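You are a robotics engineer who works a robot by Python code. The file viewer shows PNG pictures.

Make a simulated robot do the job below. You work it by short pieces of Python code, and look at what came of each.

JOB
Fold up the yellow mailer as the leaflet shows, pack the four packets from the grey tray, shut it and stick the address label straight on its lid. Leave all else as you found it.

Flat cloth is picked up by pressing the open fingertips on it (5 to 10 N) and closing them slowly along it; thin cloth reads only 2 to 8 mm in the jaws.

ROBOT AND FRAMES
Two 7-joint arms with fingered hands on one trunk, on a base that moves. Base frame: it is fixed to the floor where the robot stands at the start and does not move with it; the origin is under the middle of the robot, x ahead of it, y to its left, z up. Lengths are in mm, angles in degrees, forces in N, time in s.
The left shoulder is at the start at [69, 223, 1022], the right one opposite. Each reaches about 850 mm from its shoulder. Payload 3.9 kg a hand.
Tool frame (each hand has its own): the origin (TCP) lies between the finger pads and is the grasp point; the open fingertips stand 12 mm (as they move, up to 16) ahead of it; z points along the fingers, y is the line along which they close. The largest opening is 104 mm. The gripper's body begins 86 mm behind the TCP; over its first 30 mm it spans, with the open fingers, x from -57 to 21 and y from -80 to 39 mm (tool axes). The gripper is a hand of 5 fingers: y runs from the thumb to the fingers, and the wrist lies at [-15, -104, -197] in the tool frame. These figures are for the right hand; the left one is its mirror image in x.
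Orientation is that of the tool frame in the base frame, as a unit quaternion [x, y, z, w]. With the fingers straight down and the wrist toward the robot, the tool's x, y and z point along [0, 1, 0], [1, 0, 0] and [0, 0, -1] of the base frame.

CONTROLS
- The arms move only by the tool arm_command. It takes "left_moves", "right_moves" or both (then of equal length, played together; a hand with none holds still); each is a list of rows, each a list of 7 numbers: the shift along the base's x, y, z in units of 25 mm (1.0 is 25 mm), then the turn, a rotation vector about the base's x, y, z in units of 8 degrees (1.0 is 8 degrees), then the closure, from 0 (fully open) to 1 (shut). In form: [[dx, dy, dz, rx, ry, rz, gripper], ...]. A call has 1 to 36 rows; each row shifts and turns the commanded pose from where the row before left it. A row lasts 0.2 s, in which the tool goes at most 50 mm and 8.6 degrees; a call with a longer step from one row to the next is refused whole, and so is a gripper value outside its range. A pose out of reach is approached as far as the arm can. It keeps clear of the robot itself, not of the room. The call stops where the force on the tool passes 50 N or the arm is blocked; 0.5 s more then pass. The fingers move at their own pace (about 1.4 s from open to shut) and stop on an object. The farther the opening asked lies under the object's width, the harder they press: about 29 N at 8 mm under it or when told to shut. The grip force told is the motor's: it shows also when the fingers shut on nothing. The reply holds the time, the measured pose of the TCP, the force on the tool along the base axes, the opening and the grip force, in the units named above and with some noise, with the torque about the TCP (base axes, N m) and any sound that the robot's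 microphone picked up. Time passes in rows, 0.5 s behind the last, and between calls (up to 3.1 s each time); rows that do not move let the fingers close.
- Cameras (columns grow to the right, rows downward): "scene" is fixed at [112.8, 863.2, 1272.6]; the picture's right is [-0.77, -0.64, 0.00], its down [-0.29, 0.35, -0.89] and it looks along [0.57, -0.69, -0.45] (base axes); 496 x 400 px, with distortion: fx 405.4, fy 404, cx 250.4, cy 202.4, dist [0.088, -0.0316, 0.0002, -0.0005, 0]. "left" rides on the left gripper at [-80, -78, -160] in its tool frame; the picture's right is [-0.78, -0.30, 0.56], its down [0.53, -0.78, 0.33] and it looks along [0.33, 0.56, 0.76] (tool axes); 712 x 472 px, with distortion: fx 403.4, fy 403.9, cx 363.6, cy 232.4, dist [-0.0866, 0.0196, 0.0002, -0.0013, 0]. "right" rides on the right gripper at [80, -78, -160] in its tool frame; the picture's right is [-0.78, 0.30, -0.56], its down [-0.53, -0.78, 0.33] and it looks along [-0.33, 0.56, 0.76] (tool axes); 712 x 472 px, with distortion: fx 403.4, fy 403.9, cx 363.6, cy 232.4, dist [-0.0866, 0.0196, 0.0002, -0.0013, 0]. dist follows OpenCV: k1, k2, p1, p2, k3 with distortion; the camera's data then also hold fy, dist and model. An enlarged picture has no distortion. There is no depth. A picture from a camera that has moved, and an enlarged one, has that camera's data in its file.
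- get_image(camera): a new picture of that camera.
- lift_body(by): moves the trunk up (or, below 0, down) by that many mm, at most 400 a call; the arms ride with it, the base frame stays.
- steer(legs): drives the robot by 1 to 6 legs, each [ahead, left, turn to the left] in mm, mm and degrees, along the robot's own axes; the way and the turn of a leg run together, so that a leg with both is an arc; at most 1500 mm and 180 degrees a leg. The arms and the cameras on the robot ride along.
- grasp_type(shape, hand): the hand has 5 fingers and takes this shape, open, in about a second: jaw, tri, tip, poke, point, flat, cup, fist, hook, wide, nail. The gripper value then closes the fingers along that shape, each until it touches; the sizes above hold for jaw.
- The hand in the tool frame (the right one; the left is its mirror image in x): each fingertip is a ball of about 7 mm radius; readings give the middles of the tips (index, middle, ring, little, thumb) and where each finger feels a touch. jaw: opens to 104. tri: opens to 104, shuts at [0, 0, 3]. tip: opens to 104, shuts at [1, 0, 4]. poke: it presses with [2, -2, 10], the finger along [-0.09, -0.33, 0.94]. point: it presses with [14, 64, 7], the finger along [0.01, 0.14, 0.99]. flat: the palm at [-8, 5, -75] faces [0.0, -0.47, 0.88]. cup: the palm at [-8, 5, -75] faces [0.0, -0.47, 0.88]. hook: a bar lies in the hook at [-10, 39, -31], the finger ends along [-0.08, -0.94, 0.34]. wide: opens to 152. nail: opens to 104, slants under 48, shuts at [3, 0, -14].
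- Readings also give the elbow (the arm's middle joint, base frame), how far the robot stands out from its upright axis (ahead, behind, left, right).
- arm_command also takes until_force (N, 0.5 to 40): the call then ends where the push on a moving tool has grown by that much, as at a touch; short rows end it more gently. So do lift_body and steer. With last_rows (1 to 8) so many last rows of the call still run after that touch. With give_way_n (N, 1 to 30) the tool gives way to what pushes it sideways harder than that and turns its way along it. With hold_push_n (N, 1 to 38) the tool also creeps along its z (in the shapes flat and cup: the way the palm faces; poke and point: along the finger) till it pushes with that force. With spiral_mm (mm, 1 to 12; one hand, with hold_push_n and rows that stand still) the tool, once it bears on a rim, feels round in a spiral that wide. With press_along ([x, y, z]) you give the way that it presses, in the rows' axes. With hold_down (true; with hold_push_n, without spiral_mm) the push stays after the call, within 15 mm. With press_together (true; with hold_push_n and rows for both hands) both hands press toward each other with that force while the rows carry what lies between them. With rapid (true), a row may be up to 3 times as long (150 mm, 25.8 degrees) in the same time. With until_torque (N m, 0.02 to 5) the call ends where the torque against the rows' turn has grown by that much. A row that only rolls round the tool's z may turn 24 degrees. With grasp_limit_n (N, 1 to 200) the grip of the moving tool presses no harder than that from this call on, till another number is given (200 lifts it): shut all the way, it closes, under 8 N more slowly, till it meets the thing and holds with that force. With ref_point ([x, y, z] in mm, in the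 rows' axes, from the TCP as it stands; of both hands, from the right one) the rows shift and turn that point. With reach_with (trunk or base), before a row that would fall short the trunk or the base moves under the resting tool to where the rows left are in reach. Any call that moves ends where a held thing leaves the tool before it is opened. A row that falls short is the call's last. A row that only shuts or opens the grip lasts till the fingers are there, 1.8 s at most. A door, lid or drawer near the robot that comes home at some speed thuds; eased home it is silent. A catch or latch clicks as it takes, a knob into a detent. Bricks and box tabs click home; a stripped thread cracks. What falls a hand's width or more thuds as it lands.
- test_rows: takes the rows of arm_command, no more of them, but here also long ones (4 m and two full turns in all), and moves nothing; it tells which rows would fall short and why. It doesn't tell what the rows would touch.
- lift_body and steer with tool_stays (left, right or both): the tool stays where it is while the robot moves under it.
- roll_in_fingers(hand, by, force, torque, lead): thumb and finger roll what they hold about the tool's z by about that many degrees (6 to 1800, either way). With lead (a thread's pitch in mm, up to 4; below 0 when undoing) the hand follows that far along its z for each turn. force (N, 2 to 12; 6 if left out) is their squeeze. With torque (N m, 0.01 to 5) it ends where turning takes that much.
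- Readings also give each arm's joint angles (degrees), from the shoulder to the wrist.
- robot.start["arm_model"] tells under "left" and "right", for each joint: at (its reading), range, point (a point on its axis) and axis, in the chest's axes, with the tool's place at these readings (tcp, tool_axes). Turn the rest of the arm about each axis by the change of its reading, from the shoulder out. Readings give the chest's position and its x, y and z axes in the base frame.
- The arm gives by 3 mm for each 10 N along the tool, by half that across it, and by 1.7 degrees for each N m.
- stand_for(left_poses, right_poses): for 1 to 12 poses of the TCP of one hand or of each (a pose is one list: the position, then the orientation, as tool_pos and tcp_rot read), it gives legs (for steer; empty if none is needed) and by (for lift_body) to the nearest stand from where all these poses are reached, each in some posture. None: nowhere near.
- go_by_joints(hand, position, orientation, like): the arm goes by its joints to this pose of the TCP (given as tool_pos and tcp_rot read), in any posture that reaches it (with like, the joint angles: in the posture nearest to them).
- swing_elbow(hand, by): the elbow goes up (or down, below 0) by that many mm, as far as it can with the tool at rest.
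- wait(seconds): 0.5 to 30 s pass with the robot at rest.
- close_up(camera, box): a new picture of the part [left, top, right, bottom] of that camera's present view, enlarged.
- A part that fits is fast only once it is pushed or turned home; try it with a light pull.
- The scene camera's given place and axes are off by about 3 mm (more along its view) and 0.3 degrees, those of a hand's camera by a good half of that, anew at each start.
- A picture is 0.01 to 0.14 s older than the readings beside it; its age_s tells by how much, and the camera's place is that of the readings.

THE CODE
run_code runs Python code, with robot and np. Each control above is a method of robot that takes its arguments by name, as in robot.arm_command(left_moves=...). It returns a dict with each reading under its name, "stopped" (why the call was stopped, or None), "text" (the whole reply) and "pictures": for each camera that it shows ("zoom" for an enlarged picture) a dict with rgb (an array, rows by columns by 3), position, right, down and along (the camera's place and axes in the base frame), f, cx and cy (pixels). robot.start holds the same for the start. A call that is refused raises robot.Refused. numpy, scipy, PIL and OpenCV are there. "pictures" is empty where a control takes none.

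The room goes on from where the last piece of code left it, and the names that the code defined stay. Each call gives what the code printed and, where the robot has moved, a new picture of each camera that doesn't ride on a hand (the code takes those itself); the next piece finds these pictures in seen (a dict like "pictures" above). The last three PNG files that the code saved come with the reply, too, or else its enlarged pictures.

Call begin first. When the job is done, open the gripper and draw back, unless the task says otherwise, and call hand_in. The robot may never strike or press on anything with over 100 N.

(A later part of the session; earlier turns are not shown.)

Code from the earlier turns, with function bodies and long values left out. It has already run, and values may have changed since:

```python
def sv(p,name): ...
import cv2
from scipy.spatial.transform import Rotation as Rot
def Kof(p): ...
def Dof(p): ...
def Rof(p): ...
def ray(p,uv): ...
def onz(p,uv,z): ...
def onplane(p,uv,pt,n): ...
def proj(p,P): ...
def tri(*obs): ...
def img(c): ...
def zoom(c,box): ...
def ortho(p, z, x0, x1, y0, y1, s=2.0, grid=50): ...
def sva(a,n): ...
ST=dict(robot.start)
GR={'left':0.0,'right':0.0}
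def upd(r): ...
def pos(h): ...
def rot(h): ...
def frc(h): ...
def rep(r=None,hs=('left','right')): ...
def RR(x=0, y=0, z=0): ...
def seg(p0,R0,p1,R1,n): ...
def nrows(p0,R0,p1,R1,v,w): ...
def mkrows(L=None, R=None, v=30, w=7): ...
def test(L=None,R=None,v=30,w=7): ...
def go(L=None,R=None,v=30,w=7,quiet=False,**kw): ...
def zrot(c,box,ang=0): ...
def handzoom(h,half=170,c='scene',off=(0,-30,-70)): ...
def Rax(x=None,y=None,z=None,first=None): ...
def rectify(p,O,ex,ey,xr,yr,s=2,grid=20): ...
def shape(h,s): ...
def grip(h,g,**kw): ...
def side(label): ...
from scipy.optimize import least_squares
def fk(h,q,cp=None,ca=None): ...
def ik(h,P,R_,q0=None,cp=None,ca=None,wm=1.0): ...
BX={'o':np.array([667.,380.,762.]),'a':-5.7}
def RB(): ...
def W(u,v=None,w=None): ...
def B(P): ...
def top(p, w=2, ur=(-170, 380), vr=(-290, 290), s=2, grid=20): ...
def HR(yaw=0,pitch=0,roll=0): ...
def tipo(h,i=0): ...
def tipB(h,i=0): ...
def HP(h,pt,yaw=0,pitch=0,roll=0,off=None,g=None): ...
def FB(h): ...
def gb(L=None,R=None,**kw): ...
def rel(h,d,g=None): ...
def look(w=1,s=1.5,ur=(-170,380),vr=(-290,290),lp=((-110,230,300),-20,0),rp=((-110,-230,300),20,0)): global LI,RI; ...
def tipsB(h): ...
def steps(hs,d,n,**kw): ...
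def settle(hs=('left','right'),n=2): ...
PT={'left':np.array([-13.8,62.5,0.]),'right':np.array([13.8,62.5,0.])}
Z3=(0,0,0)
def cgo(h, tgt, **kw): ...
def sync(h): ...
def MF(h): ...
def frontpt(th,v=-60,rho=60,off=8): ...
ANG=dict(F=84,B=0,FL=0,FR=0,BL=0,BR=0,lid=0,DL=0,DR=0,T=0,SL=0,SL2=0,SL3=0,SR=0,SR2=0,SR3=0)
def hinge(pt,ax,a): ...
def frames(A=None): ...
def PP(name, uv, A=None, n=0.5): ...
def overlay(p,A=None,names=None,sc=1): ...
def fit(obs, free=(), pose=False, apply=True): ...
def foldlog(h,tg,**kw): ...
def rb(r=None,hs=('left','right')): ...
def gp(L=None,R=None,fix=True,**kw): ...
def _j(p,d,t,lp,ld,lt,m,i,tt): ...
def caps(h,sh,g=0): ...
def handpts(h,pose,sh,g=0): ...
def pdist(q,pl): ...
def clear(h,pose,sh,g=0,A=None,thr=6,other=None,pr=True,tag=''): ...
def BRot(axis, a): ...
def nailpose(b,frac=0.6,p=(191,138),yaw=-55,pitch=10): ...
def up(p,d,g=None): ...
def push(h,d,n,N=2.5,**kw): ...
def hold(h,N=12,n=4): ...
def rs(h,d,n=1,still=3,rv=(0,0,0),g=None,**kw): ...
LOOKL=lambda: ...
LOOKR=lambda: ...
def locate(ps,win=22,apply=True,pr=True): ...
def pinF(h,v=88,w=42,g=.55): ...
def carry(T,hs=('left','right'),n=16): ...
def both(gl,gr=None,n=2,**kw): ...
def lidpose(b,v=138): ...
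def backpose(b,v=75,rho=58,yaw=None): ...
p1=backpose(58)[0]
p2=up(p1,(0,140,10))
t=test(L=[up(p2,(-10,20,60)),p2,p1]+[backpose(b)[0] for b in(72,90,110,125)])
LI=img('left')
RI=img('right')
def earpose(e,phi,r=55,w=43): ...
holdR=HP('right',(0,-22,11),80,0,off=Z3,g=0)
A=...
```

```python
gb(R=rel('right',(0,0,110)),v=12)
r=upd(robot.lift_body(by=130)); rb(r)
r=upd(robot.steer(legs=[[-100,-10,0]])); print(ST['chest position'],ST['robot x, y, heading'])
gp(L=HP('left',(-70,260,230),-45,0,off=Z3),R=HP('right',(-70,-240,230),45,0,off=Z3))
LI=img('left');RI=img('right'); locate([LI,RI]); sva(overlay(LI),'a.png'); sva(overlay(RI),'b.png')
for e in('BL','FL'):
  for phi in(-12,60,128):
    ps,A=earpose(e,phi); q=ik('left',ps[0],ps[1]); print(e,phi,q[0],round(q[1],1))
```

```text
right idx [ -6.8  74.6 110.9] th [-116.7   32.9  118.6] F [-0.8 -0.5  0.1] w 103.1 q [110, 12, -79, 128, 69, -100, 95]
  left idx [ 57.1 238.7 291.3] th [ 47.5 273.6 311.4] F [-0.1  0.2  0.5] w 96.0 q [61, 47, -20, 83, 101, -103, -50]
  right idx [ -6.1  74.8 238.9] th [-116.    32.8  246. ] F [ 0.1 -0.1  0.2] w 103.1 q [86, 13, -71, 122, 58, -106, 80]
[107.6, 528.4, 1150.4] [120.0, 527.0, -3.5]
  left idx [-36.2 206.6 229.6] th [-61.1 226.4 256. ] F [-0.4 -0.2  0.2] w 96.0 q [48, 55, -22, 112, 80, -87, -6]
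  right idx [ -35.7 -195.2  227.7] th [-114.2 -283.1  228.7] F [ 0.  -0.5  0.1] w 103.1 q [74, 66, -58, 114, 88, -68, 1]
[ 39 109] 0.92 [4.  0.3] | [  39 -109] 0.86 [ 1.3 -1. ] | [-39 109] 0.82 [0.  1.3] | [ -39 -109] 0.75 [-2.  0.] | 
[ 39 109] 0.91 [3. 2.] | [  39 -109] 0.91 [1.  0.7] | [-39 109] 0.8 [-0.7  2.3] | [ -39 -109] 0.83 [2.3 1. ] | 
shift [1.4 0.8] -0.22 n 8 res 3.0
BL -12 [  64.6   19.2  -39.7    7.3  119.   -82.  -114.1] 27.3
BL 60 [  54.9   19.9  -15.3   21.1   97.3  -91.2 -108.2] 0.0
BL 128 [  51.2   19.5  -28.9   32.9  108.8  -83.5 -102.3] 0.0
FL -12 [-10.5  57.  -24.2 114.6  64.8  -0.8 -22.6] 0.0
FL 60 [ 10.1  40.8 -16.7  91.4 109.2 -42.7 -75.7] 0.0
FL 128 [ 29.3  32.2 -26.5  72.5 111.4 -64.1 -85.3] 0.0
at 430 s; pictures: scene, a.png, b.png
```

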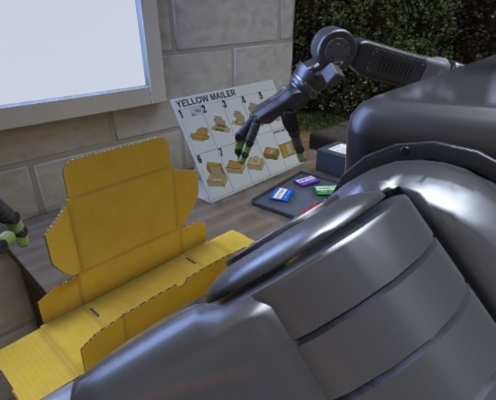

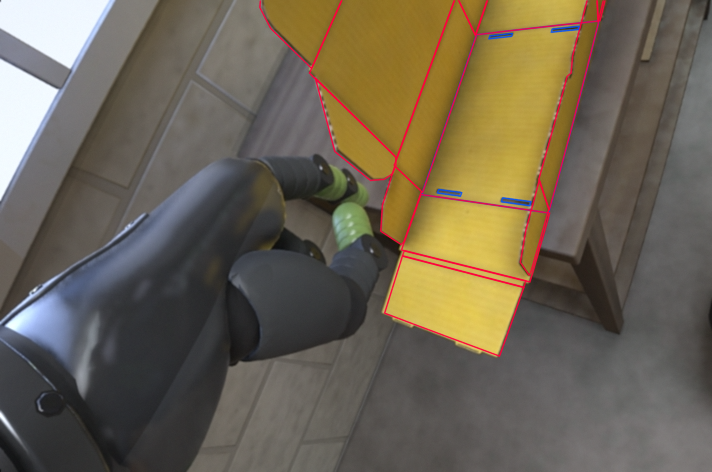

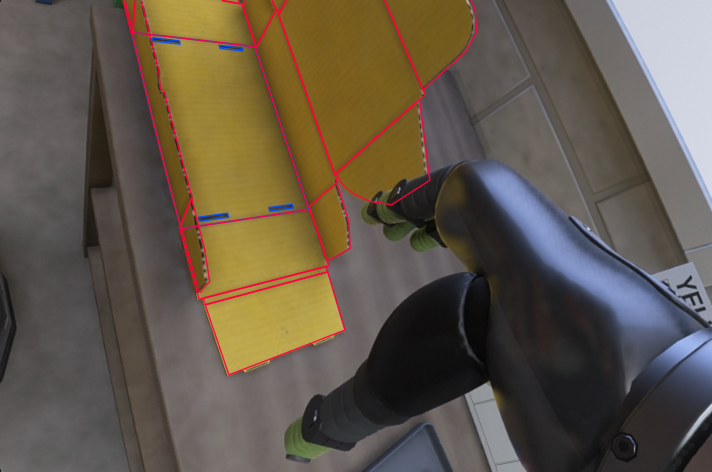

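```python
r=upd(robot.steer(legs=[[50,-25,0]])); r=upd(robot.lift_body(by=-45)); print(ST['chest position'],ST['robot x, y, heading'])
for e in('BL','FL','BR','FR'):
  for phi in(-12,60,128):
    ps,A=earpose(e,phi); q=ik('left' if e[1]=='L' else 'right',ps[0],ps[1]); print(e,phi,q[0],round(q[1],1))
holdR=HP('right',(-2,-22,11),80,0,off=Z3,g=0)
test(R=[up(holdR,130),holdR]); 
test(L=[up(earpose('BL',-14)[0],(0,60,60))]+[earpose('BL',p)[0] for p in(-14,30,60,90,128)])
test(L=[up(earpose('FL',-14)[0],(0,30,80))]+[earpose('FL',p)[0] for p in(-14,30,60,90,128)])
```

```text
[168.4, 499.0, 1106.9] [167.0, 502.0, -2.9]
BL -12 [ 53.4  26.  -12.   35.8  99.1 -92.7 -97.3] 0.0
BL 60 [ 38.8  34.8 -18.6  61.4 111.9 -85.3 -89.2] 0.0
BL 128 [ 39.8  33.9 -27.8  67.4 114.8 -77.6 -86.7] 0.0
FL -12 [  3.2  85.2 -53.1 127.4  91.7  26.9 -37.6] 0.0
FL 60 [  0.5  59.2 -16.  107.2 126.2 -31.6 -79.7] 0.0
FL 128 [ 22.3  45.6 -24.8  92.8 117.6 -58.  -78.8] 0.0
BR -12 [ 48.6  28.6 -25.6  50.1 111.  -79.9 -90.5] 0.0
BR 60 [ 41.4  40.2 -37.7  70.4 124.1 -68.7 -88.2] 0.0
BR 128 [ 43.7  36.2 -43.2  73.4 122.3 -63.6 -85.3] 0.0
FR -12 [-27.9  45.8  -6.5 132.7  38.2 -13.5  -6.5] 0.0
FR 60 [  6.2  57.1 -26.1 113.5 109.9 -22.  -64.5] 0.0
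FR 128 [ 25.4  43.9 -33.3  97.9 112.9 -48.2 -72.8] 0.0
every row is in reach
right fingertips at the last pose, as now bent (base frame): [[649.0, 537.0, 769.0], [665.0, 534.0, 768.0], [682.0, 531.0, 772.0], [696.0, 525.0, 791.0], [626.0, 421.0, 771.0]]
every row is in reach
left fingertips at the last pose, as now bent (base frame): [[674.0, 587.0, 803.0], [696.0, 677.0, 809.0], [711.0, 682.0, 811.0], [723.0, 686.0, 815.0], [669.0, 628.0, 806.0]]
every row is in reach
left fingertips at the last pose, as now bent (base frame): [[623.0, 590.0, 808.0], [629.0, 683.0, 813.0], [642.0, 691.0, 815.0], [653.0, 696.0, 819.0], [611.0, 630.0, 810.0]]
at 433 s; pictures: scene
```

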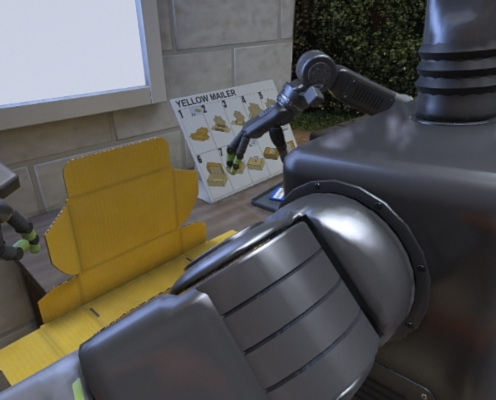

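```python
def pathclear(h,wps,A=None,thr=4,sh=None,g=None):
    wps=[wps] if isinstance(wps,tuple) else wps; p0,R0_=pos(h),rot(h); sh=sh or ST[h+'_shape']; g=GR[h] if g is None else g
    o='right' if h=='left' else 'left'; oth=(o,(pos(o),rot(o)),ST[o+'_shape'],GR[o]); bad=[]
    for k,t in enumerate(wps):
        p1=p0 if t[0] is None else t[0]; R1_=R0_ if t[1] is None else t[1]; g1=g if len(t)<3 or t[2] is None else t[2]; n=nrows(p0,R0_,p1,R1_,15,8)
        for i in range(1,n+1):
            ps=(p0+(p1-p0)*i/n,Rot.from_rotvec((R1_*R0_.inv()).as_rotvec()*i/n)*R0_); c=clear(h,ps,sh,g+(g1-g)*i/n,A,thr,oth,pr=False)
            c=[x for x in c if not(x.startswith('HAND') and float(x.split()[-1])>12)]
            if c: bad.append((k,i,n,c))
        p0,R0_,g=p1,R1_,g1
    for b in bad[:8]: print('  CLEAR?',h,b)
    return not bad
def safe(L=None,R=None,**kw):
    ok=all([pathclear(h,x) for h,x in(('left',L),('right',R)) if x is not None])
    if not ok: raise RuntimeError('path not clear')
    rows=mkrows(L,R); 
    if len(next(iter(rows.values())))<=36:
        t=robot.test_rows(**{h+'_moves':x for h,x in rows.items()})['text']
        if 'every row is in reach' not in t: print(t); raise RuntimeError('reach')
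    return gp(L,R,**kw)
safe(R=[up(holdR,130),up(holdR,12)])
r=gb(R=rel('right',(0,0,-20)),v=3,until_force=3); hold('right',14)
p1=earpose('BL',-14)[0]
safe(L=[up(p1,(0,80,60)),up(p1,(0,50,0)),p1])
for phi in(0,25,50,75,100,115,128): foldlog('left',earpose('BL',phi)[0],v=6)
LI=img('left');RI=img('right'); A={'BL':125}; sva(np.hstack([overlay(LI,A),overlay(RI,A)]),'a.png')
for phi in(105,90,75,60): foldlog('left',earpose('BL',phi)[0],v=8)
LI=img('left');RI=img('right'); A={'BL':90}; sva(np.hstack([overlay(LI,A),overlay(RI,A)]),'b.png')
```

```text
right idx [ 1.9 37.  19.6] th [-12.8 -79.9  21.5] F [ 0.7 -1.1  0.5] w 103.1 q [58, 23, -59, 93, 70, -70, -24]
  > right_touch: [-, [-7.9, 61.9, 12.2], -, -, -]
  > stopped in row 6 (right hand): the force on the tool changed by as much as was asked; the commanded pose now lies on the row's line, as far along as the tool got
  right idx [ 2.9 36.2 10. ] th [-11.7 -80.8  11.6] F [ 0.2  0.  -0.4] w 103.2 q [58, 23, -60, 93, 70, -68, -25]
  > right_still pressing with: 14
  > right_touch: [-, [-8.5, 61.2, 11.3], -, -, [0.0, -60.3, 8.4]]
  right idx [ 3.  37.3  8.9] th [-11.3 -79.9   8.4] F [-0.5 -3.5 13.8] w 102.7 q [57, 24, -60, 93, 70, -67, -26]
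  > right_still pressing with: 14
  > right_touch: [-, [-8.3, 62.2, 12.3], -, -, [0.9, -57.0, 9.6]]
  left idx [ 95.4 164.1  44.2] th [ 84.6 204.   46.7] F [ 0.9  0.6 -0.1] w 96.0 q [54, 28, -17, 36, 104, -91, -97]
[ 82.4 169.2  43.4] F [ 0.  -0.1  0.1] other [-1.3 -3.  14. ] touch []  []
[ 61.  167.1  40.7] F [ 1.4 -0.3  0.1] other [-1.8 -2.7 13.9] touch [0]  []
[ 32.1 153.9  44.4] F [ 2.6  1.8 -0.2] other [-2.9 -2.8 13.5] touch [0]  []
[ 24.3 136.2  43. ] F [ 0.8  0.9 -0.2] other [-3.1 -2.7 13.3] touch [0]  []
[ 16.8 113.4  43.4] F [0.4 1.1 0.1] other [-3.1 -2.8 13.3] touch [0]  []
[19.6 96.6 41.4] F [-0.1  0.9  0.1] other [-2.7 -2.2 13.2] touch [0]  []
[25.  84.5 43.7] F [-0.3  0.7  0.1] other [-2.8 -2.7 13.1] touch [0]  []
[ 19.2 109.1  41.5] F [-0.3  0.2 -0.2] other [-2.3 -1.9 13.4] touch []  []
[ 19.  124.   42.5] F [ 0.3  0.2 -0.2] other [-2.4 -2.1 13.9] touch []  []
[ 22.6 136.7  41.4] F [-0.2  0.2 -0.1] other [-2.4 -2.  13.8] touch []  []
[ 31.8 150.5  41.2] F [-0.  0.  0.] other [-1.9 -1.1 13.7] touch []  []
at 470 s; pictures: scene, a.png, b.png
```

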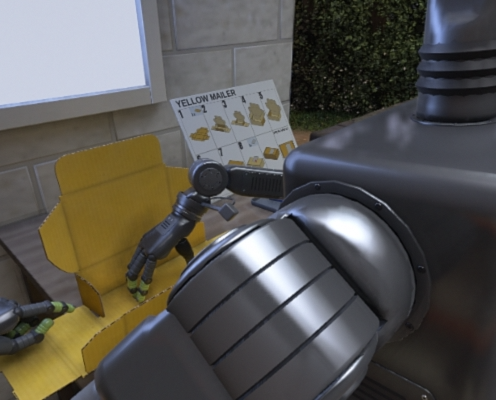

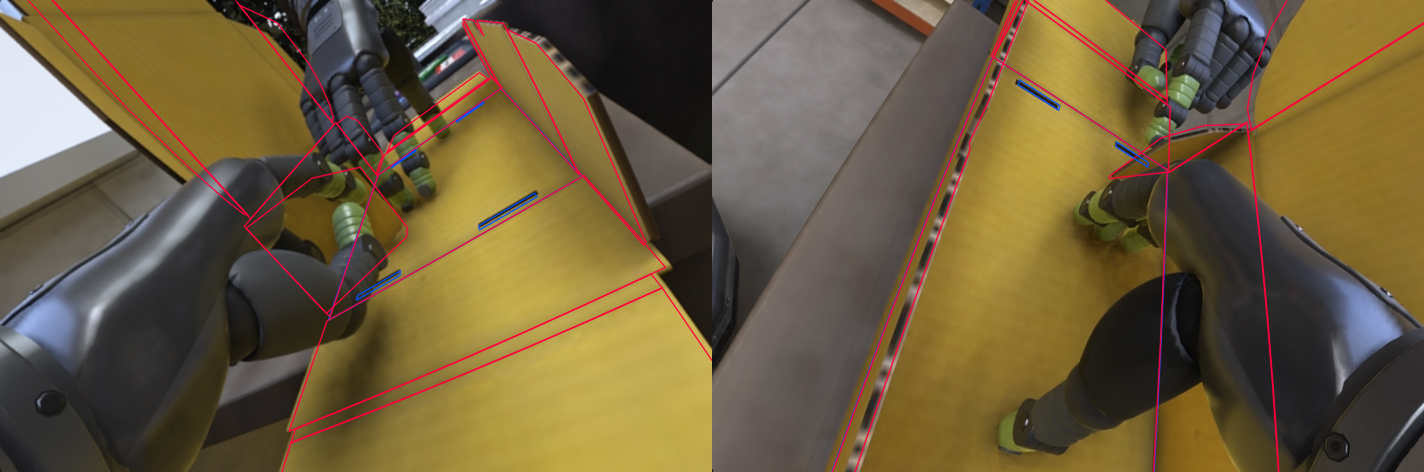

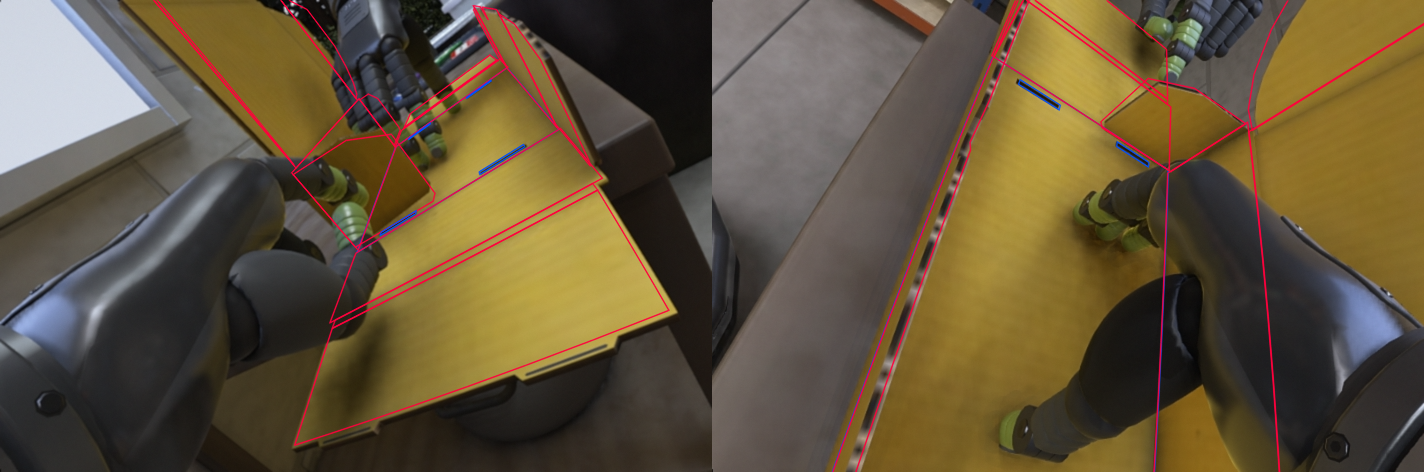

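```python
ANG['BL']=90
p1=earpose('FL',-16)[0]
safe(L=[rel('left',(0,70,10)),up(p1,(20,70,40)),up(p1,(-10,30,10)),p1])
for phi in(0,25,50,75,100,115,128): foldlog('left',earpose('FL',phi)[0],v=6)
LI=img('left');RI=img('right'); A={'FL':125}; sva(np.hstack([overlay(LI,A),overlay(RI,A)]),'a.png')
for phi in(95,60): foldlog('left',earpose('FL',phi)[0],v=8)
LI=img('left');RI=img('right'); A={'FL':90}; sva(np.hstack([overlay(LI,A),overlay(RI,A)]),'b.png')
```

```text
> right_still pressing with: 14
  > right_touch: [-, [-7.5, 62.2, 11.6], -, -, [3.4, -61.2, 9.7]]
  left idx [-100.   164.1   41.3] th [-137.9  184.9   43.7] F [ 0.2 -0.5  0.3] w 95.8 q [-32, 33, 14, 128, 86, -30, -55]
[-87.  167.1  43. ] F [ 0.   0.  -0.3] other [-0.5 -2.1 13.7] touch []  []
[-62.3 165.5  44.8] F [-1.1 -0.  -0.4] other [-0.1 -1.9 14.4] touch [0]  []
[-42.4 154.1  46.4] F [-1.   0.4 -0.1] other [-0.7 -0.9 14.4] touch [0]  []
[-26.3 134.3  47.5] F [-0.5  0.9 -0.1] other [-1.2 -1.7 14.9] touch [0]  []
[-21.4 109.7  48.6] F [-0.1  0.9  0.1] other [-1.1 -1.8 15.1] touch [0]  []
[-23.8  98.1  46.9] F [0.2 0.5 0. ] other [-1.1 -1.7 14.5] touch [0]  []
[-25.8  86.5  48.5] F [0.2 0.7 0.4] other [-1.4 -2.2 15.2] touch [0]  []
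[-21.5 117.8  48.5] F [0.  0.1 0.1] other [-0.2 -0.9 14.6] touch []  []
[-34.1 149.8  47.6] F [ 0.1  0.6 -0.2] other [-0.2 -1.7 14.8] touch []  []
at 500 s; pictures: scene, a.png, b.png
```

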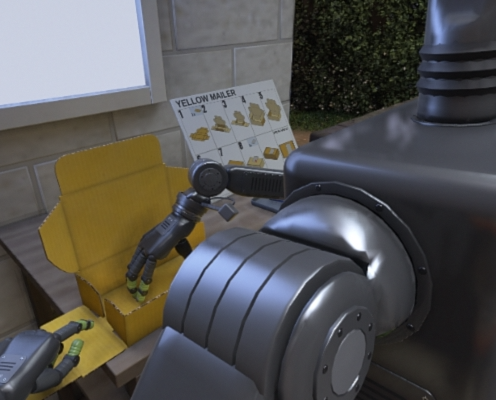

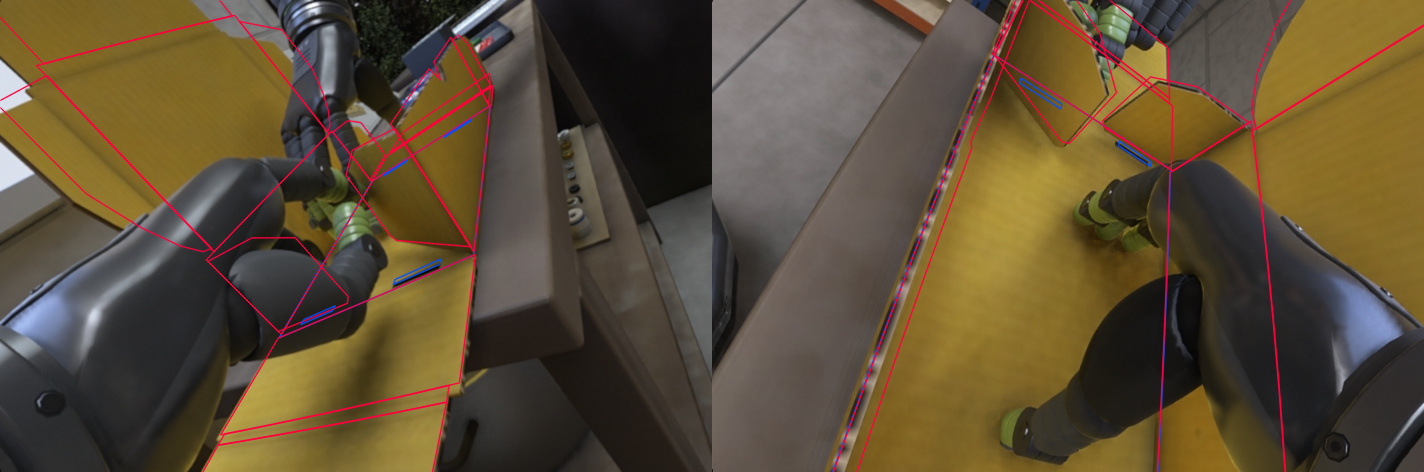

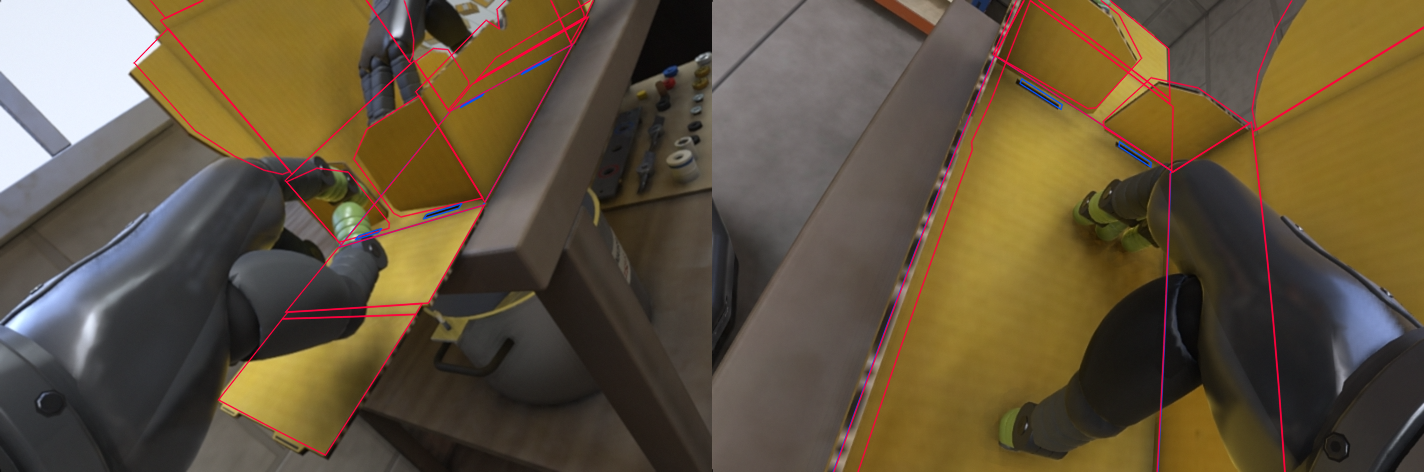

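```python
ANG['FL']=89
safe(L=[rel('left',(0,60,30)),HP('left',(70,330,110),-75,15,off=Z3)])
LI=img('left'); 
uv=proj(LI,[W(-90,113,-5),W(90,113,-5),W(-90,113,90),W(90,113,90)]); b=[uv[:,0].min()-10,uv[:,1].min()-10,uv[:,0].max()+10,uv[:,1].max()+10]; b=np.clip(b,0,[712,472,712,472])
z=zoom('left',b); M=RB().as_matrix()
sva(rectify(z,W(0,114.5,0),-M[:,0],-M[:,2],(-100,100),(-95,15),5,10),'a.png'); sva(overlay(LI),'b.png')
```

```text
> right_still pressing with: 14
  > right_touch: [-, [-7.9, 62.1, 11.7], -, -, [5.0, -59.7, 9.1]]
  left idx [ 72.9 267.7 126.1] th [ 58.5 303.7 142.5] F [-0.2  0.4 -0.6] w 0.2 q [57, 46, -22, 60, 99, -94, -74]
at 509 s; pictures: scene, a.png, b.png
```

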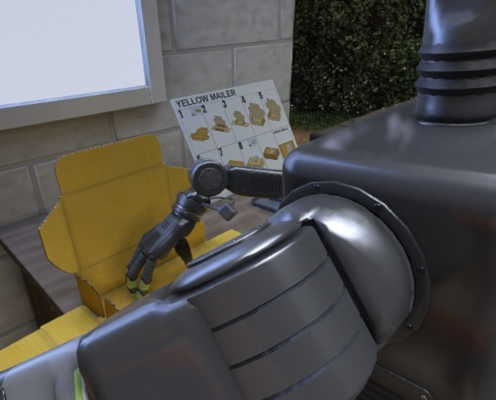

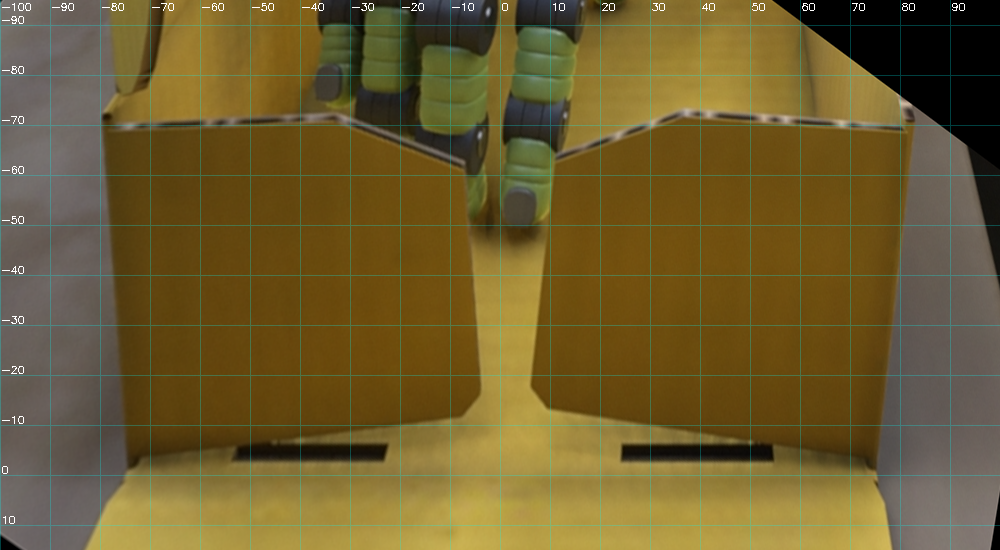

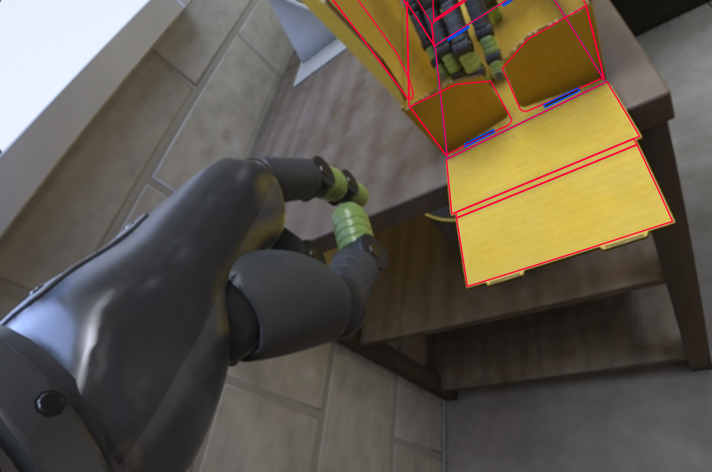

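```python
ANG.update(F=84,B=86,BL=90,FL=90,lid=2)
gb(R=rel('right',(0,0,120)),v=12)
safe(R=HP('right',(-20,-250,170),70,10,off=Z3))
shape('right','point'); shape('left','jaw')
holdL=HP('left',(-4,22,11),-80,0,off=Z3,g=0)
clear('left',holdL,'jaw',0,{'BR':128,'FR':128},thr=12)
safe(L=[HP('left',(-20,300,170),-75,5,off=Z3),up(holdL,(-15,0,130))])
LI=img('left');RI=img('right'); locate([LI,RI]); sva(np.hstack([overlay(LI),overlay(RI)]),'a.png')
```

```text
right idx [  1.8  35.7 118.6] th [-13.1 -80.2 121.2] F [ 0.2  0.2 -0.1] w 101.6 q [68, 23, -55, 98, 76, -79, -17]
  right idx [  -5.4 -193.1  177.6] th [ -38.  -303.6  158.4] F [ 0.1 -0.2  0.2] w 101.6 q [53, 59, -32, 108, 101, -74, -33]
 left jaw | base:mid2 -1i, table:mid2 1
  left idx [-15.7 -36.5 139.6] th [-29.3  80.8 139.6] F [ 0.  -0.4  0.4] w 101.8 q [61, 28, -42, 105, 78, -88, -20]
[ 39 109] 1.0 [16.   0.7] | [  39 -109] 0.92 [ 2.7 -0.7] | [-39 109] 1.0 [ 9.7 12. ] | [ -39 -109] 0.96 [ 1.3 -0.7] | 
[ 39 109] 0.78 [0. 0.] | [  39 -109] 0.92 [-0.3 -0.7] | [-39 109] 0.82 [-1.7  0. ] | [ -39 -109] 0.97 [-1.  -0.7] | 
shift [ 1.3 -0.1] -0.32 n 8 res 14.1
at 522 s; pictures: scene, a.png
```

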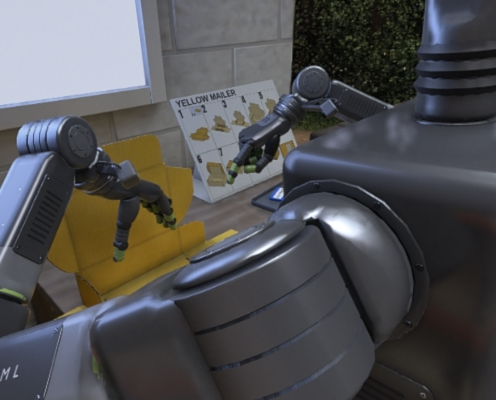

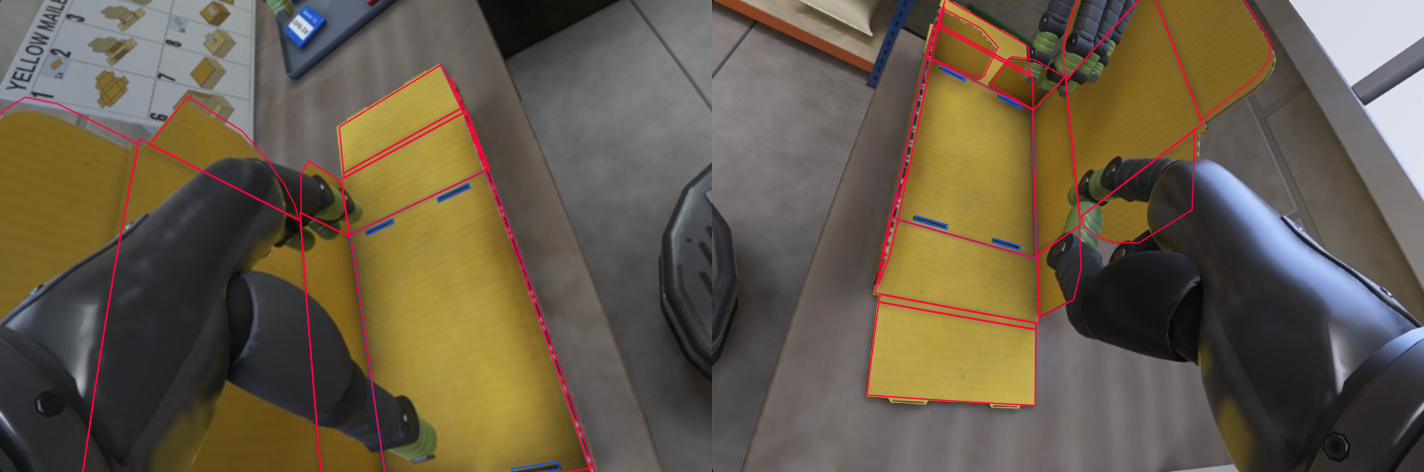

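```python
def locate(ps,win=22,apply=True,pr=False,qmin=.75):
    src=[];dst=[]; M=RB().as_matrix()
    for p in ps:
        for a in(1,-1):
            for b in(1,-1):
                c=np.array([39*a,109*b]); s=3
                o=rectify(p,W(c[0],c[1],.5),M[:,0],M[:,1],(-win-20,win+20),(-win-8,win+8),s,0).astype(float)
                if (o.sum(-1)==0).mean()>.02: continue
                Y=(o[...,0]+o[...,1])/2-o[...,2]*.8
                t=np.ones((int(14*s),int(40*s)),np.float32); t[int(5*s):int(9*s),int(5*s):int(35*s)]=0
                m=cv2.matchTemplate(cv2.GaussianBlur(Y.astype('f4'),(0,0),1),cv2.GaussianBlur(t,(0,0),2),cv2.TM_CCOEFF_NORMED); _,q,_,ij=cv2.minMaxLoc(m)
                d=np.array([(ij[0]+t.shape[1]/2)/s-win-20,(ij[1]+t.shape[0]/2)/s-win-8])
                if q>qmin: src.append(c); dst.append(c+d)
                if pr: print(c,round(q,2),d,end=' | ')
    if len(src)<2: print('not found'); return
    src=np.array(src,float);dst=np.array(dst)
    f=lambda x:(src@np.array([[np.cos(x[2]),np.sin(x[2])],[-np.sin(x[2]),np.cos(x[2])]])+x[:2]-dst).ravel()
    s=least_squares(f,np.zeros(3),loss='soft_l1'); print('shift',s.x[:2],round(np.degrees(s.x[2]),2),'n',len(src),'res',np.abs(f(s.x)).max().round(1))
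    if apply: BX['o']=W(s.x[0],s.x[1],0); BX['a']+=np.degrees(s.x[2])
locate([LI,RI],win=10)
holdL=HP('left',(-4,22,11),-80,0,off=Z3,g=0)
safe(L=[up(holdL,(0,0,70)),up(holdL,12)])
r=gb(L=rel('left',(0,0,-20)),v=3,until_force=3); hold('left',14)
p1=earpose('BR',-14)[0]
safe(R=[up(p1,(-10,-60,70)),up(p1,(0,-35,8)),p1])
for phi in(0,25,50,75,100,115,128): foldlog('right',earpose('BR',phi)[0],v=6)
for phi in(95,60): foldlog('right',earpose('BR',phi)[0],v=8)
ANG['BR']=90
LI=img('left');RI=img('right'); sva(np.hstack([overlay(LI),overlay(RI)]),'a.png')
```

```text
shift [-1.4 -0.3] 0.58 n 6 res 2.3
  left idx [ -0.6 -36.6  19.4] th [-13.9  80.8  21. ] F [ 0.7 -0.5  0.1] w 101.8 q [50, 27, -47, 97, 70, -77, -32]
  > left_touch: [-, [7.3, 62.2, 10.8], -, -, -]
  > stopped in row 6 (left hand): the force on the tool changed by as much as was asked; the commanded pose now lies on the row's line, as far along as the tool got
  left idx [  0.5 -37.9   8.8] th [-12.9  79.5  10.2] F [ 0.3 -0.4  0.8] w 101.7 q [50, 27, -47, 96, 70, -76, -33]
  > left_still pressing with: 14
  > left_touch: [-, [7.9, 61.5, 10.7], -, -, [0.4, -59.3, 7.7]]
  left idx [  0.  -38.5   8.4] th [-13.9  79.6   6.1] F [-2.5  2.8 15.5] w 100.8 q [49, 27, -46, 96, 70, -74, -34]
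  > left_still pressing with: 14
  > left_touch: [-, [8.5, 61.6, 11.3], -, -, [-4.4, -61.7, 7.7]]
  right idx [  98.9 -163.    40.9] th [  87.9 -203.7   44.8] F [ 0.  -0.1 -0.2] w 0.0 q [51, 29, -30, 48, 114, -79, -92]
[  86.7 -170.    43.5] F [0.4 0.1 0.6] other [-2.8  3.5 14.5] touch []  []
[  61.7 -166.8   45.7] F [1.  0.1 0. ] other [-3.   3.3 14.2] touch [0]  []
[  43.3 -153.3   47.3] F [ 0.9 -0.9 -0.5] other [-2.6  3.  13.8] touch [0]  []
[  24.4 -137.5   47.2] F [ 0.6 -0.8 -0.2] other [-2.5  3.6 14.2] touch [0]  []
[  19.7 -115.3   50.4] F [ 0.2 -0.5 -0.1] other [-2.1  3.3 13.9] touch [0]  []
[  23.3 -100.    48.9] F [ 0.  -0.6 -0. ] other [-2.1  3.2 13.7] touch [0]  []
[ 27.5 -88.7  49. ] F [-0.2 -0.7  0.1] other [-2.   2.3 14. ] touch [0]  []
[  20.6 -117.5   49.1] F [-0.2 -0.1  0.2] other [-1.8  2.5 14. ] touch []  []
[  33.9 -149.3   46.9] F [-0.1  0.  -0.2] other [-2.2  2.9 14.1] touch []  []
at 553 s; pictures: scene, a.png
```

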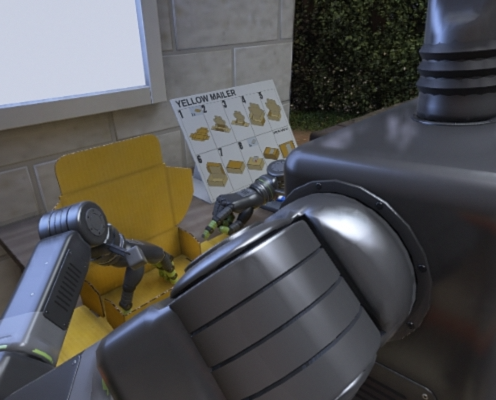

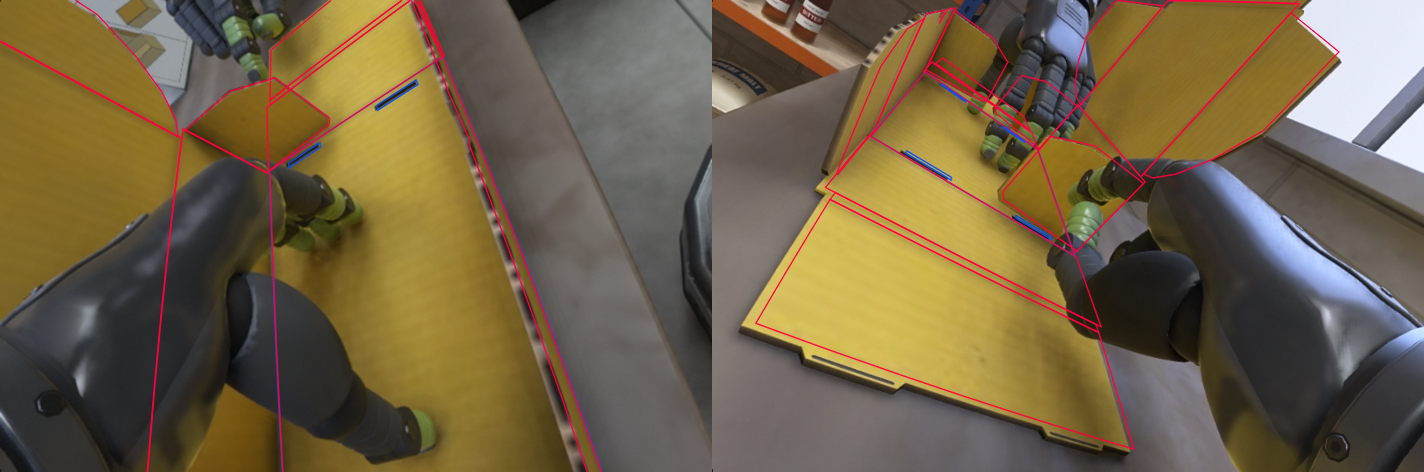

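```python
p1=earpose('FR',-16)[0]
safe(R=[rel('right',(0,-70,15)),up(p1,(20,-70,40)),up(p1,(-10,-30,10)),p1])
for phi in(0,25,50,75,100,115,129): foldlog('right',earpose('FR',phi)[0],v=6)
for phi in(95,60): foldlog('right',earpose('FR',phi)[0],v=8)
ANG['FR']=90
safe(R=[rel('right',(0,-50,30)),HP('right',(50,-300,130),70,15,off=Z3)])
LI=img('left');RI=img('right'); sva(np.hstack([overlay(LI),overlay(RI)]),'a.png')
```

```text
> left_still pressing with: 14
  > left_touch: [-, [8.1, 61.9, 11.3], -, -, [-5.4, -60.7, 6.5]]
  right idx [-103.2 -162.8   39.7] th [-140.4 -183.    42.8] F [-0.   0.6 -0.1] w 0.0 q [-15, 68, -31, 133, 126, 19, -84]
[ -87.6 -170.5   42.4] F [ 0.5  0.  -0.1] other [ 0.5  2.3 13.8] touch []  []
[ -61.2 -169.2   45.6] F [-1.2 -0.2 -0.4] other [ 0.5  1.7 14.3] touch [0]  []
[ -41.  -155.4   47.1] F [-0.6 -0.6  0.2] other [-0.4  2.1 14.1] touch [0]  []
[ -29.  -137.9   46.6] F [-0.7 -0.6 -0.6] other [-0.4  2.2 14.1] touch [0]  []
[ -21.9 -113.8   48.2] F [-0.1 -0.6  0.1] other [-0.4  2.  14.6] touch [0]  []
[-25.5 -97.8  49.3] F [ 0.1 -1.   0.2] other [-0.5  1.5 14.1] touch [0]  []
[-30.3 -87.9  47.7] F [ 0.5 -0.7 -0.2] other [-0.6  1.7 13.4] touch [0]  []
[ -23.5 -118.2   49.1] F [-0.2 -0.3  0.1] other [-1.4  2.5 14.2] touch []  []
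[ -36.3 -148.9   47.5] F [ 0.  -0.1  0.2] other [-0.4  2.6 13.2] touch []  []
  > left_still pressing with: 14
  > left_touch: [-, [7.9, 61.7, 11.0], -, -, [-2.7, -59.6, 9.6]]
  right idx [  56.6 -238.8  146.5] th [  39.9 -273.3  163.5] F [ 0.3  0.8 -0.4] w 96.0 q [60, 58, -46, 85, 112, -69, -56]
at 591 s; pictures: scene, a.png
```

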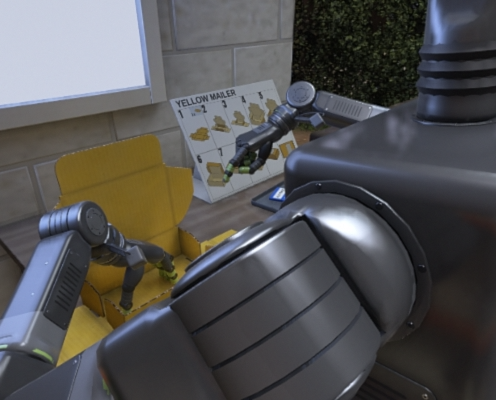

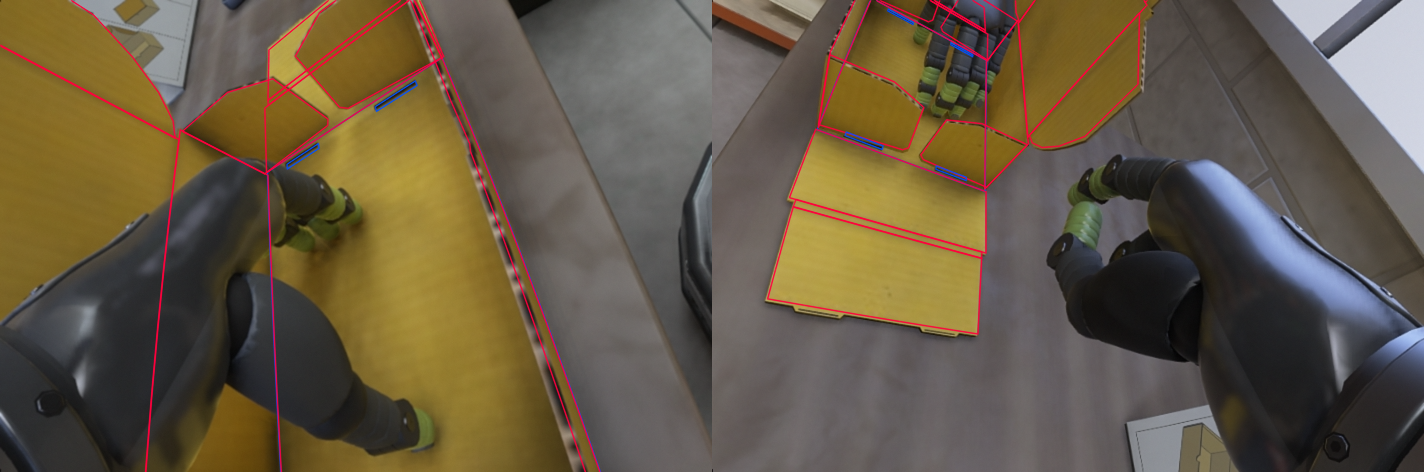

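```python
gb(L=rel('left',(0,0,110)),v=12)
pinL=HP('left',(-79,-45,42),0,0,0,off=Z3,g=.5)
FLT={'left':np.array([-12,93,-20.]),'right':np.array([12,93,-20.])}
pR=HP('right',(-50,-185,9),10,27,0,off=FLT['right'])
def rotabout(ps,pt,axis,a):
    R_=BRot(axis,a); c=W(pt); return (c+R_.apply(ps[0]-c),R_*ps[1],None)
lift=[rotabout(pinL,(74,0,-1.5),(0,1,0),a) for a in(4,8,13)]
print([B(l[0]) for l in lift])
test(L=[up(pinL,(0,0,100),.5),pinL]+lift)
test(R=[up(pR,(-90,-20,100)),up(pR,(-70,-10,8)),pR])
for ps in(up(pR,(-70,-10,8)),pR): clear('right',ps,'flat',0,thr=8,other=('left',pinL,'jaw',1))
clear('left',pinL,'jaw',.5)
```

```text
left idx [ -0.3 -35.9 109.2] th [-14.8  80.3 110.6] F [-0.9  0.4  0. ] w 96.5 q [59, 27, -43, 101, 75, -86, -24]
[array([-75.6, -45. ,  52.6]), array([-71.5, -45. ,  62.9]), array([-65.3, -45. ,  75.3])]
every row is in reach
left fingertips at the last pose, as now bent (base frame): [[631.0, 450.0, 823.0], [632.0, 466.0, 822.0], [634.0, 482.0, 825.0], [638.0, 498.0, 845.0], [517.0, 463.0, 850.0]]
right hand would fall short: row 7, 8, 9, 10 (row 7: joint 4 at its end (1 is at the shoulder); short by 15.0 mm and 3.0 degrees; another posture of the arm reaches the last pose; with reach_with the robot looks for a place from which the rows are in reach)
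right fingertips at the last pose, as now bent (base frame): [[565.0, 318.0, 739.0], [480.0, 285.0, 760.0], [477.0, 270.0, 762.0], [476.0, 257.0, 766.0], [524.0, 318.0, 749.0]]
 right flat | table:lit2 7
 right flat | SR:idx2 1i, SR2:idx2 1i, SR3:lit2 -3i, table:lit2 -2
 left jaw |
at 596 s; pictures: scene
```

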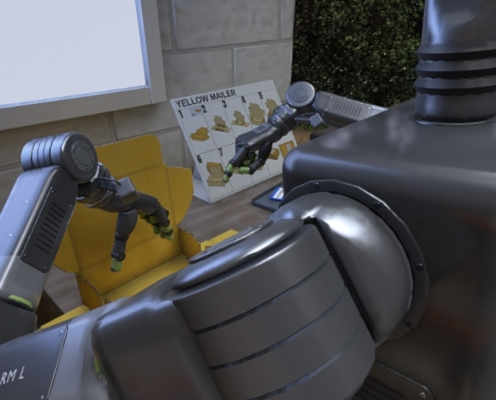

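```python
r=upd(robot.lift_body(by=45)); r=upd(robot.steer(legs=[[-75,0,0]])); print(ST['chest position'],ST['robot x, y, heading']); rb()
shape('right','flat')
safe(L=HP('left',(-80,60,200),-20,0,off=Z3,g=.5))
LI=img('left');RI=img('right'); locate([LI,RI],win=10)
pinL=HP('left',(-79,-45,42),0,0,0,off=Z3,g=.5)
pR=HP('right',(-50,-185,11),15,26,-4,off=FLT['right'])
clear('right',pR,'flat',0,thr=8)
safe(R=[up(pR,(-60,-60,120)),up(pR,(-65,-15,8))])
safe(L=[up(pinL,(0,0,90),.5),pinL])
r=grip('left',1.0,grasp_limit_n=20); rb(r,['left']); print(tipsB('right'))
LI=img('left');RI=img('right'); sva(np.hstack([overlay(LI),overlay(RI)]),'a.png')
```

```text
[80.3, 501.6, 1151.3] [90.2, 503.7, -3.1]
  left idx [-76.5 -37.  155.5] th [-90.8  79.3 156.5] F [ 0.7 -0.4 -0.2] w 96.5 q [57, 26, -44, 98, 75, -85, -27]
  right idx [ -17.1 -240.   190.1] th [ -33.9 -274.4  207.2] F [ 0.5  0.  -0.5] w 96.0 q [48, 46, -24, 82, 97, -82, -54]
  left idx [-51.3  43.1 195.4] th [-112.3   71.   196.7] F [-0.3 -0.3 -0.4] w 51.9 q [56, 28, -43, 118, 42, -99, 38]
shift [ 0.3 -0. ] -0.23 n 8 res 3.4
 right flat | SR:idx2 3i, SR2:idx2 3i, SR3:ring2 3i, table:ring2 4
  right idx [-113.1 -199.9   24.7] th [-165.2 -182.    25.4] F [ 0.2 -0.6 -0.4] w 96.0 q [-24, 20, -7, 123, 3, -29, 8]
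  left idx [-47.3 -50.8  38.7] th [-114.2  -46.    40. ] F [-0.6  0.3 -0.5] w 52.2 q [51, 14, -68, 101, 15, -92, 69]
  > left_touch: [[-6.2, 0.4, 4.3], [11.1, -0.5, 3.9], [27.1, -1.0, 1.0], [43.1, -2.7, -11.4], [0.0, -2.8, 2.6]]
  left idx [-76.2 -50.3  38.1] th [-87.6 -45.1  40.1] F [ 0.8 -0.7 -0.2] w 0.1 q [51, 14, -68, 101, 15, -92, 69]
[[-112.9 -200.4   24. ]
 [ -98.  -220.5   25.4]
 [-101.  -242.5   28.8]
 [-122.3 -270.8   30. ]
 [-165.  -182.4   25.3]]
at 619 s; pictures: scene, a.png
```

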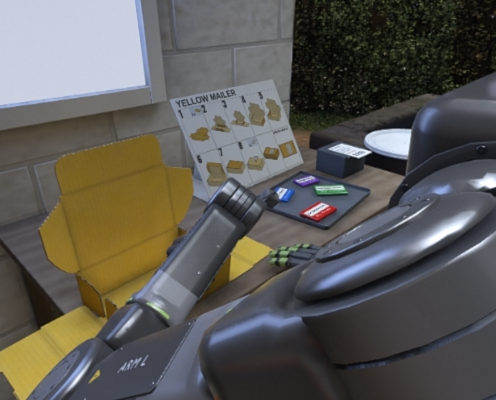

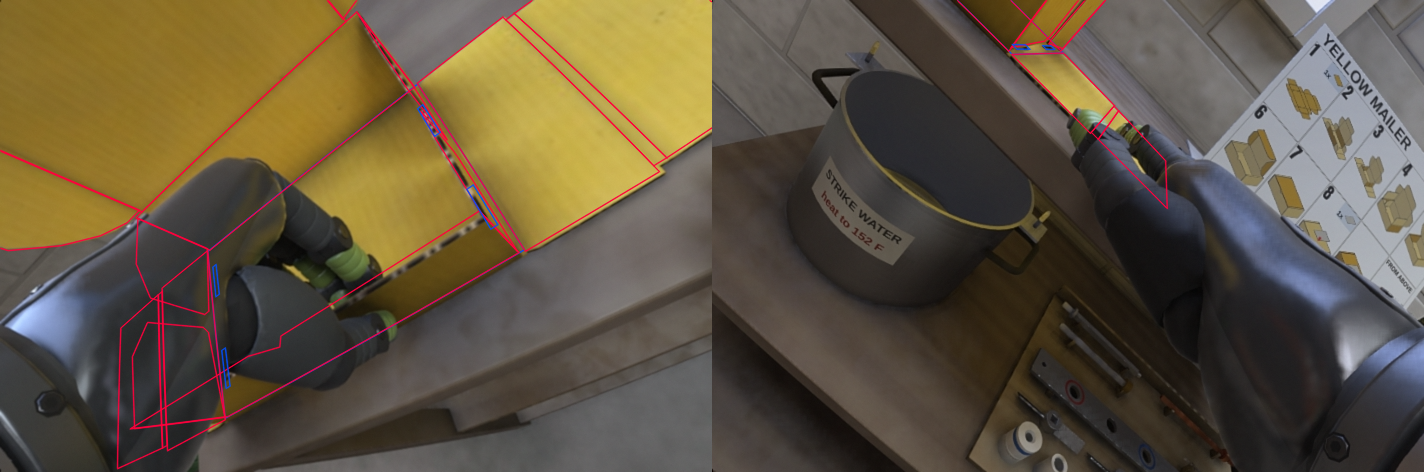

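```python
sync('left'); pin0=(pos('left'),rot('left'))
cgo('left',[rotabout(pin0,(74,0,-1.5),(0,1,0),a) for a in(5,10,15)],v=4,still=2); rb(None,['left'])
FLT['right']=tipo('right'); print(ST['right_fingertips'])
LI=img('left');RI=img('right'); sva(np.hstack([LI['rgb'],RI['rgb']]),'a.png')
```

```text
left idx [-57.9 -47.1  78.2] th [-70.3 -45.4  82.7] F [ 0.2 -1.  -0.7] w 0.1 q [60, 10, -62, 90, 35, -98, 61]
[[11.9, 96.4, -23.4], [-11.1, 105.4, -19.1], [-32.0, 99.2, -24.5], [-54.8, 74.7, -36.2], [41.1, 55.7, -46.4]]
at 623 s; pictures: scene, a.png
```

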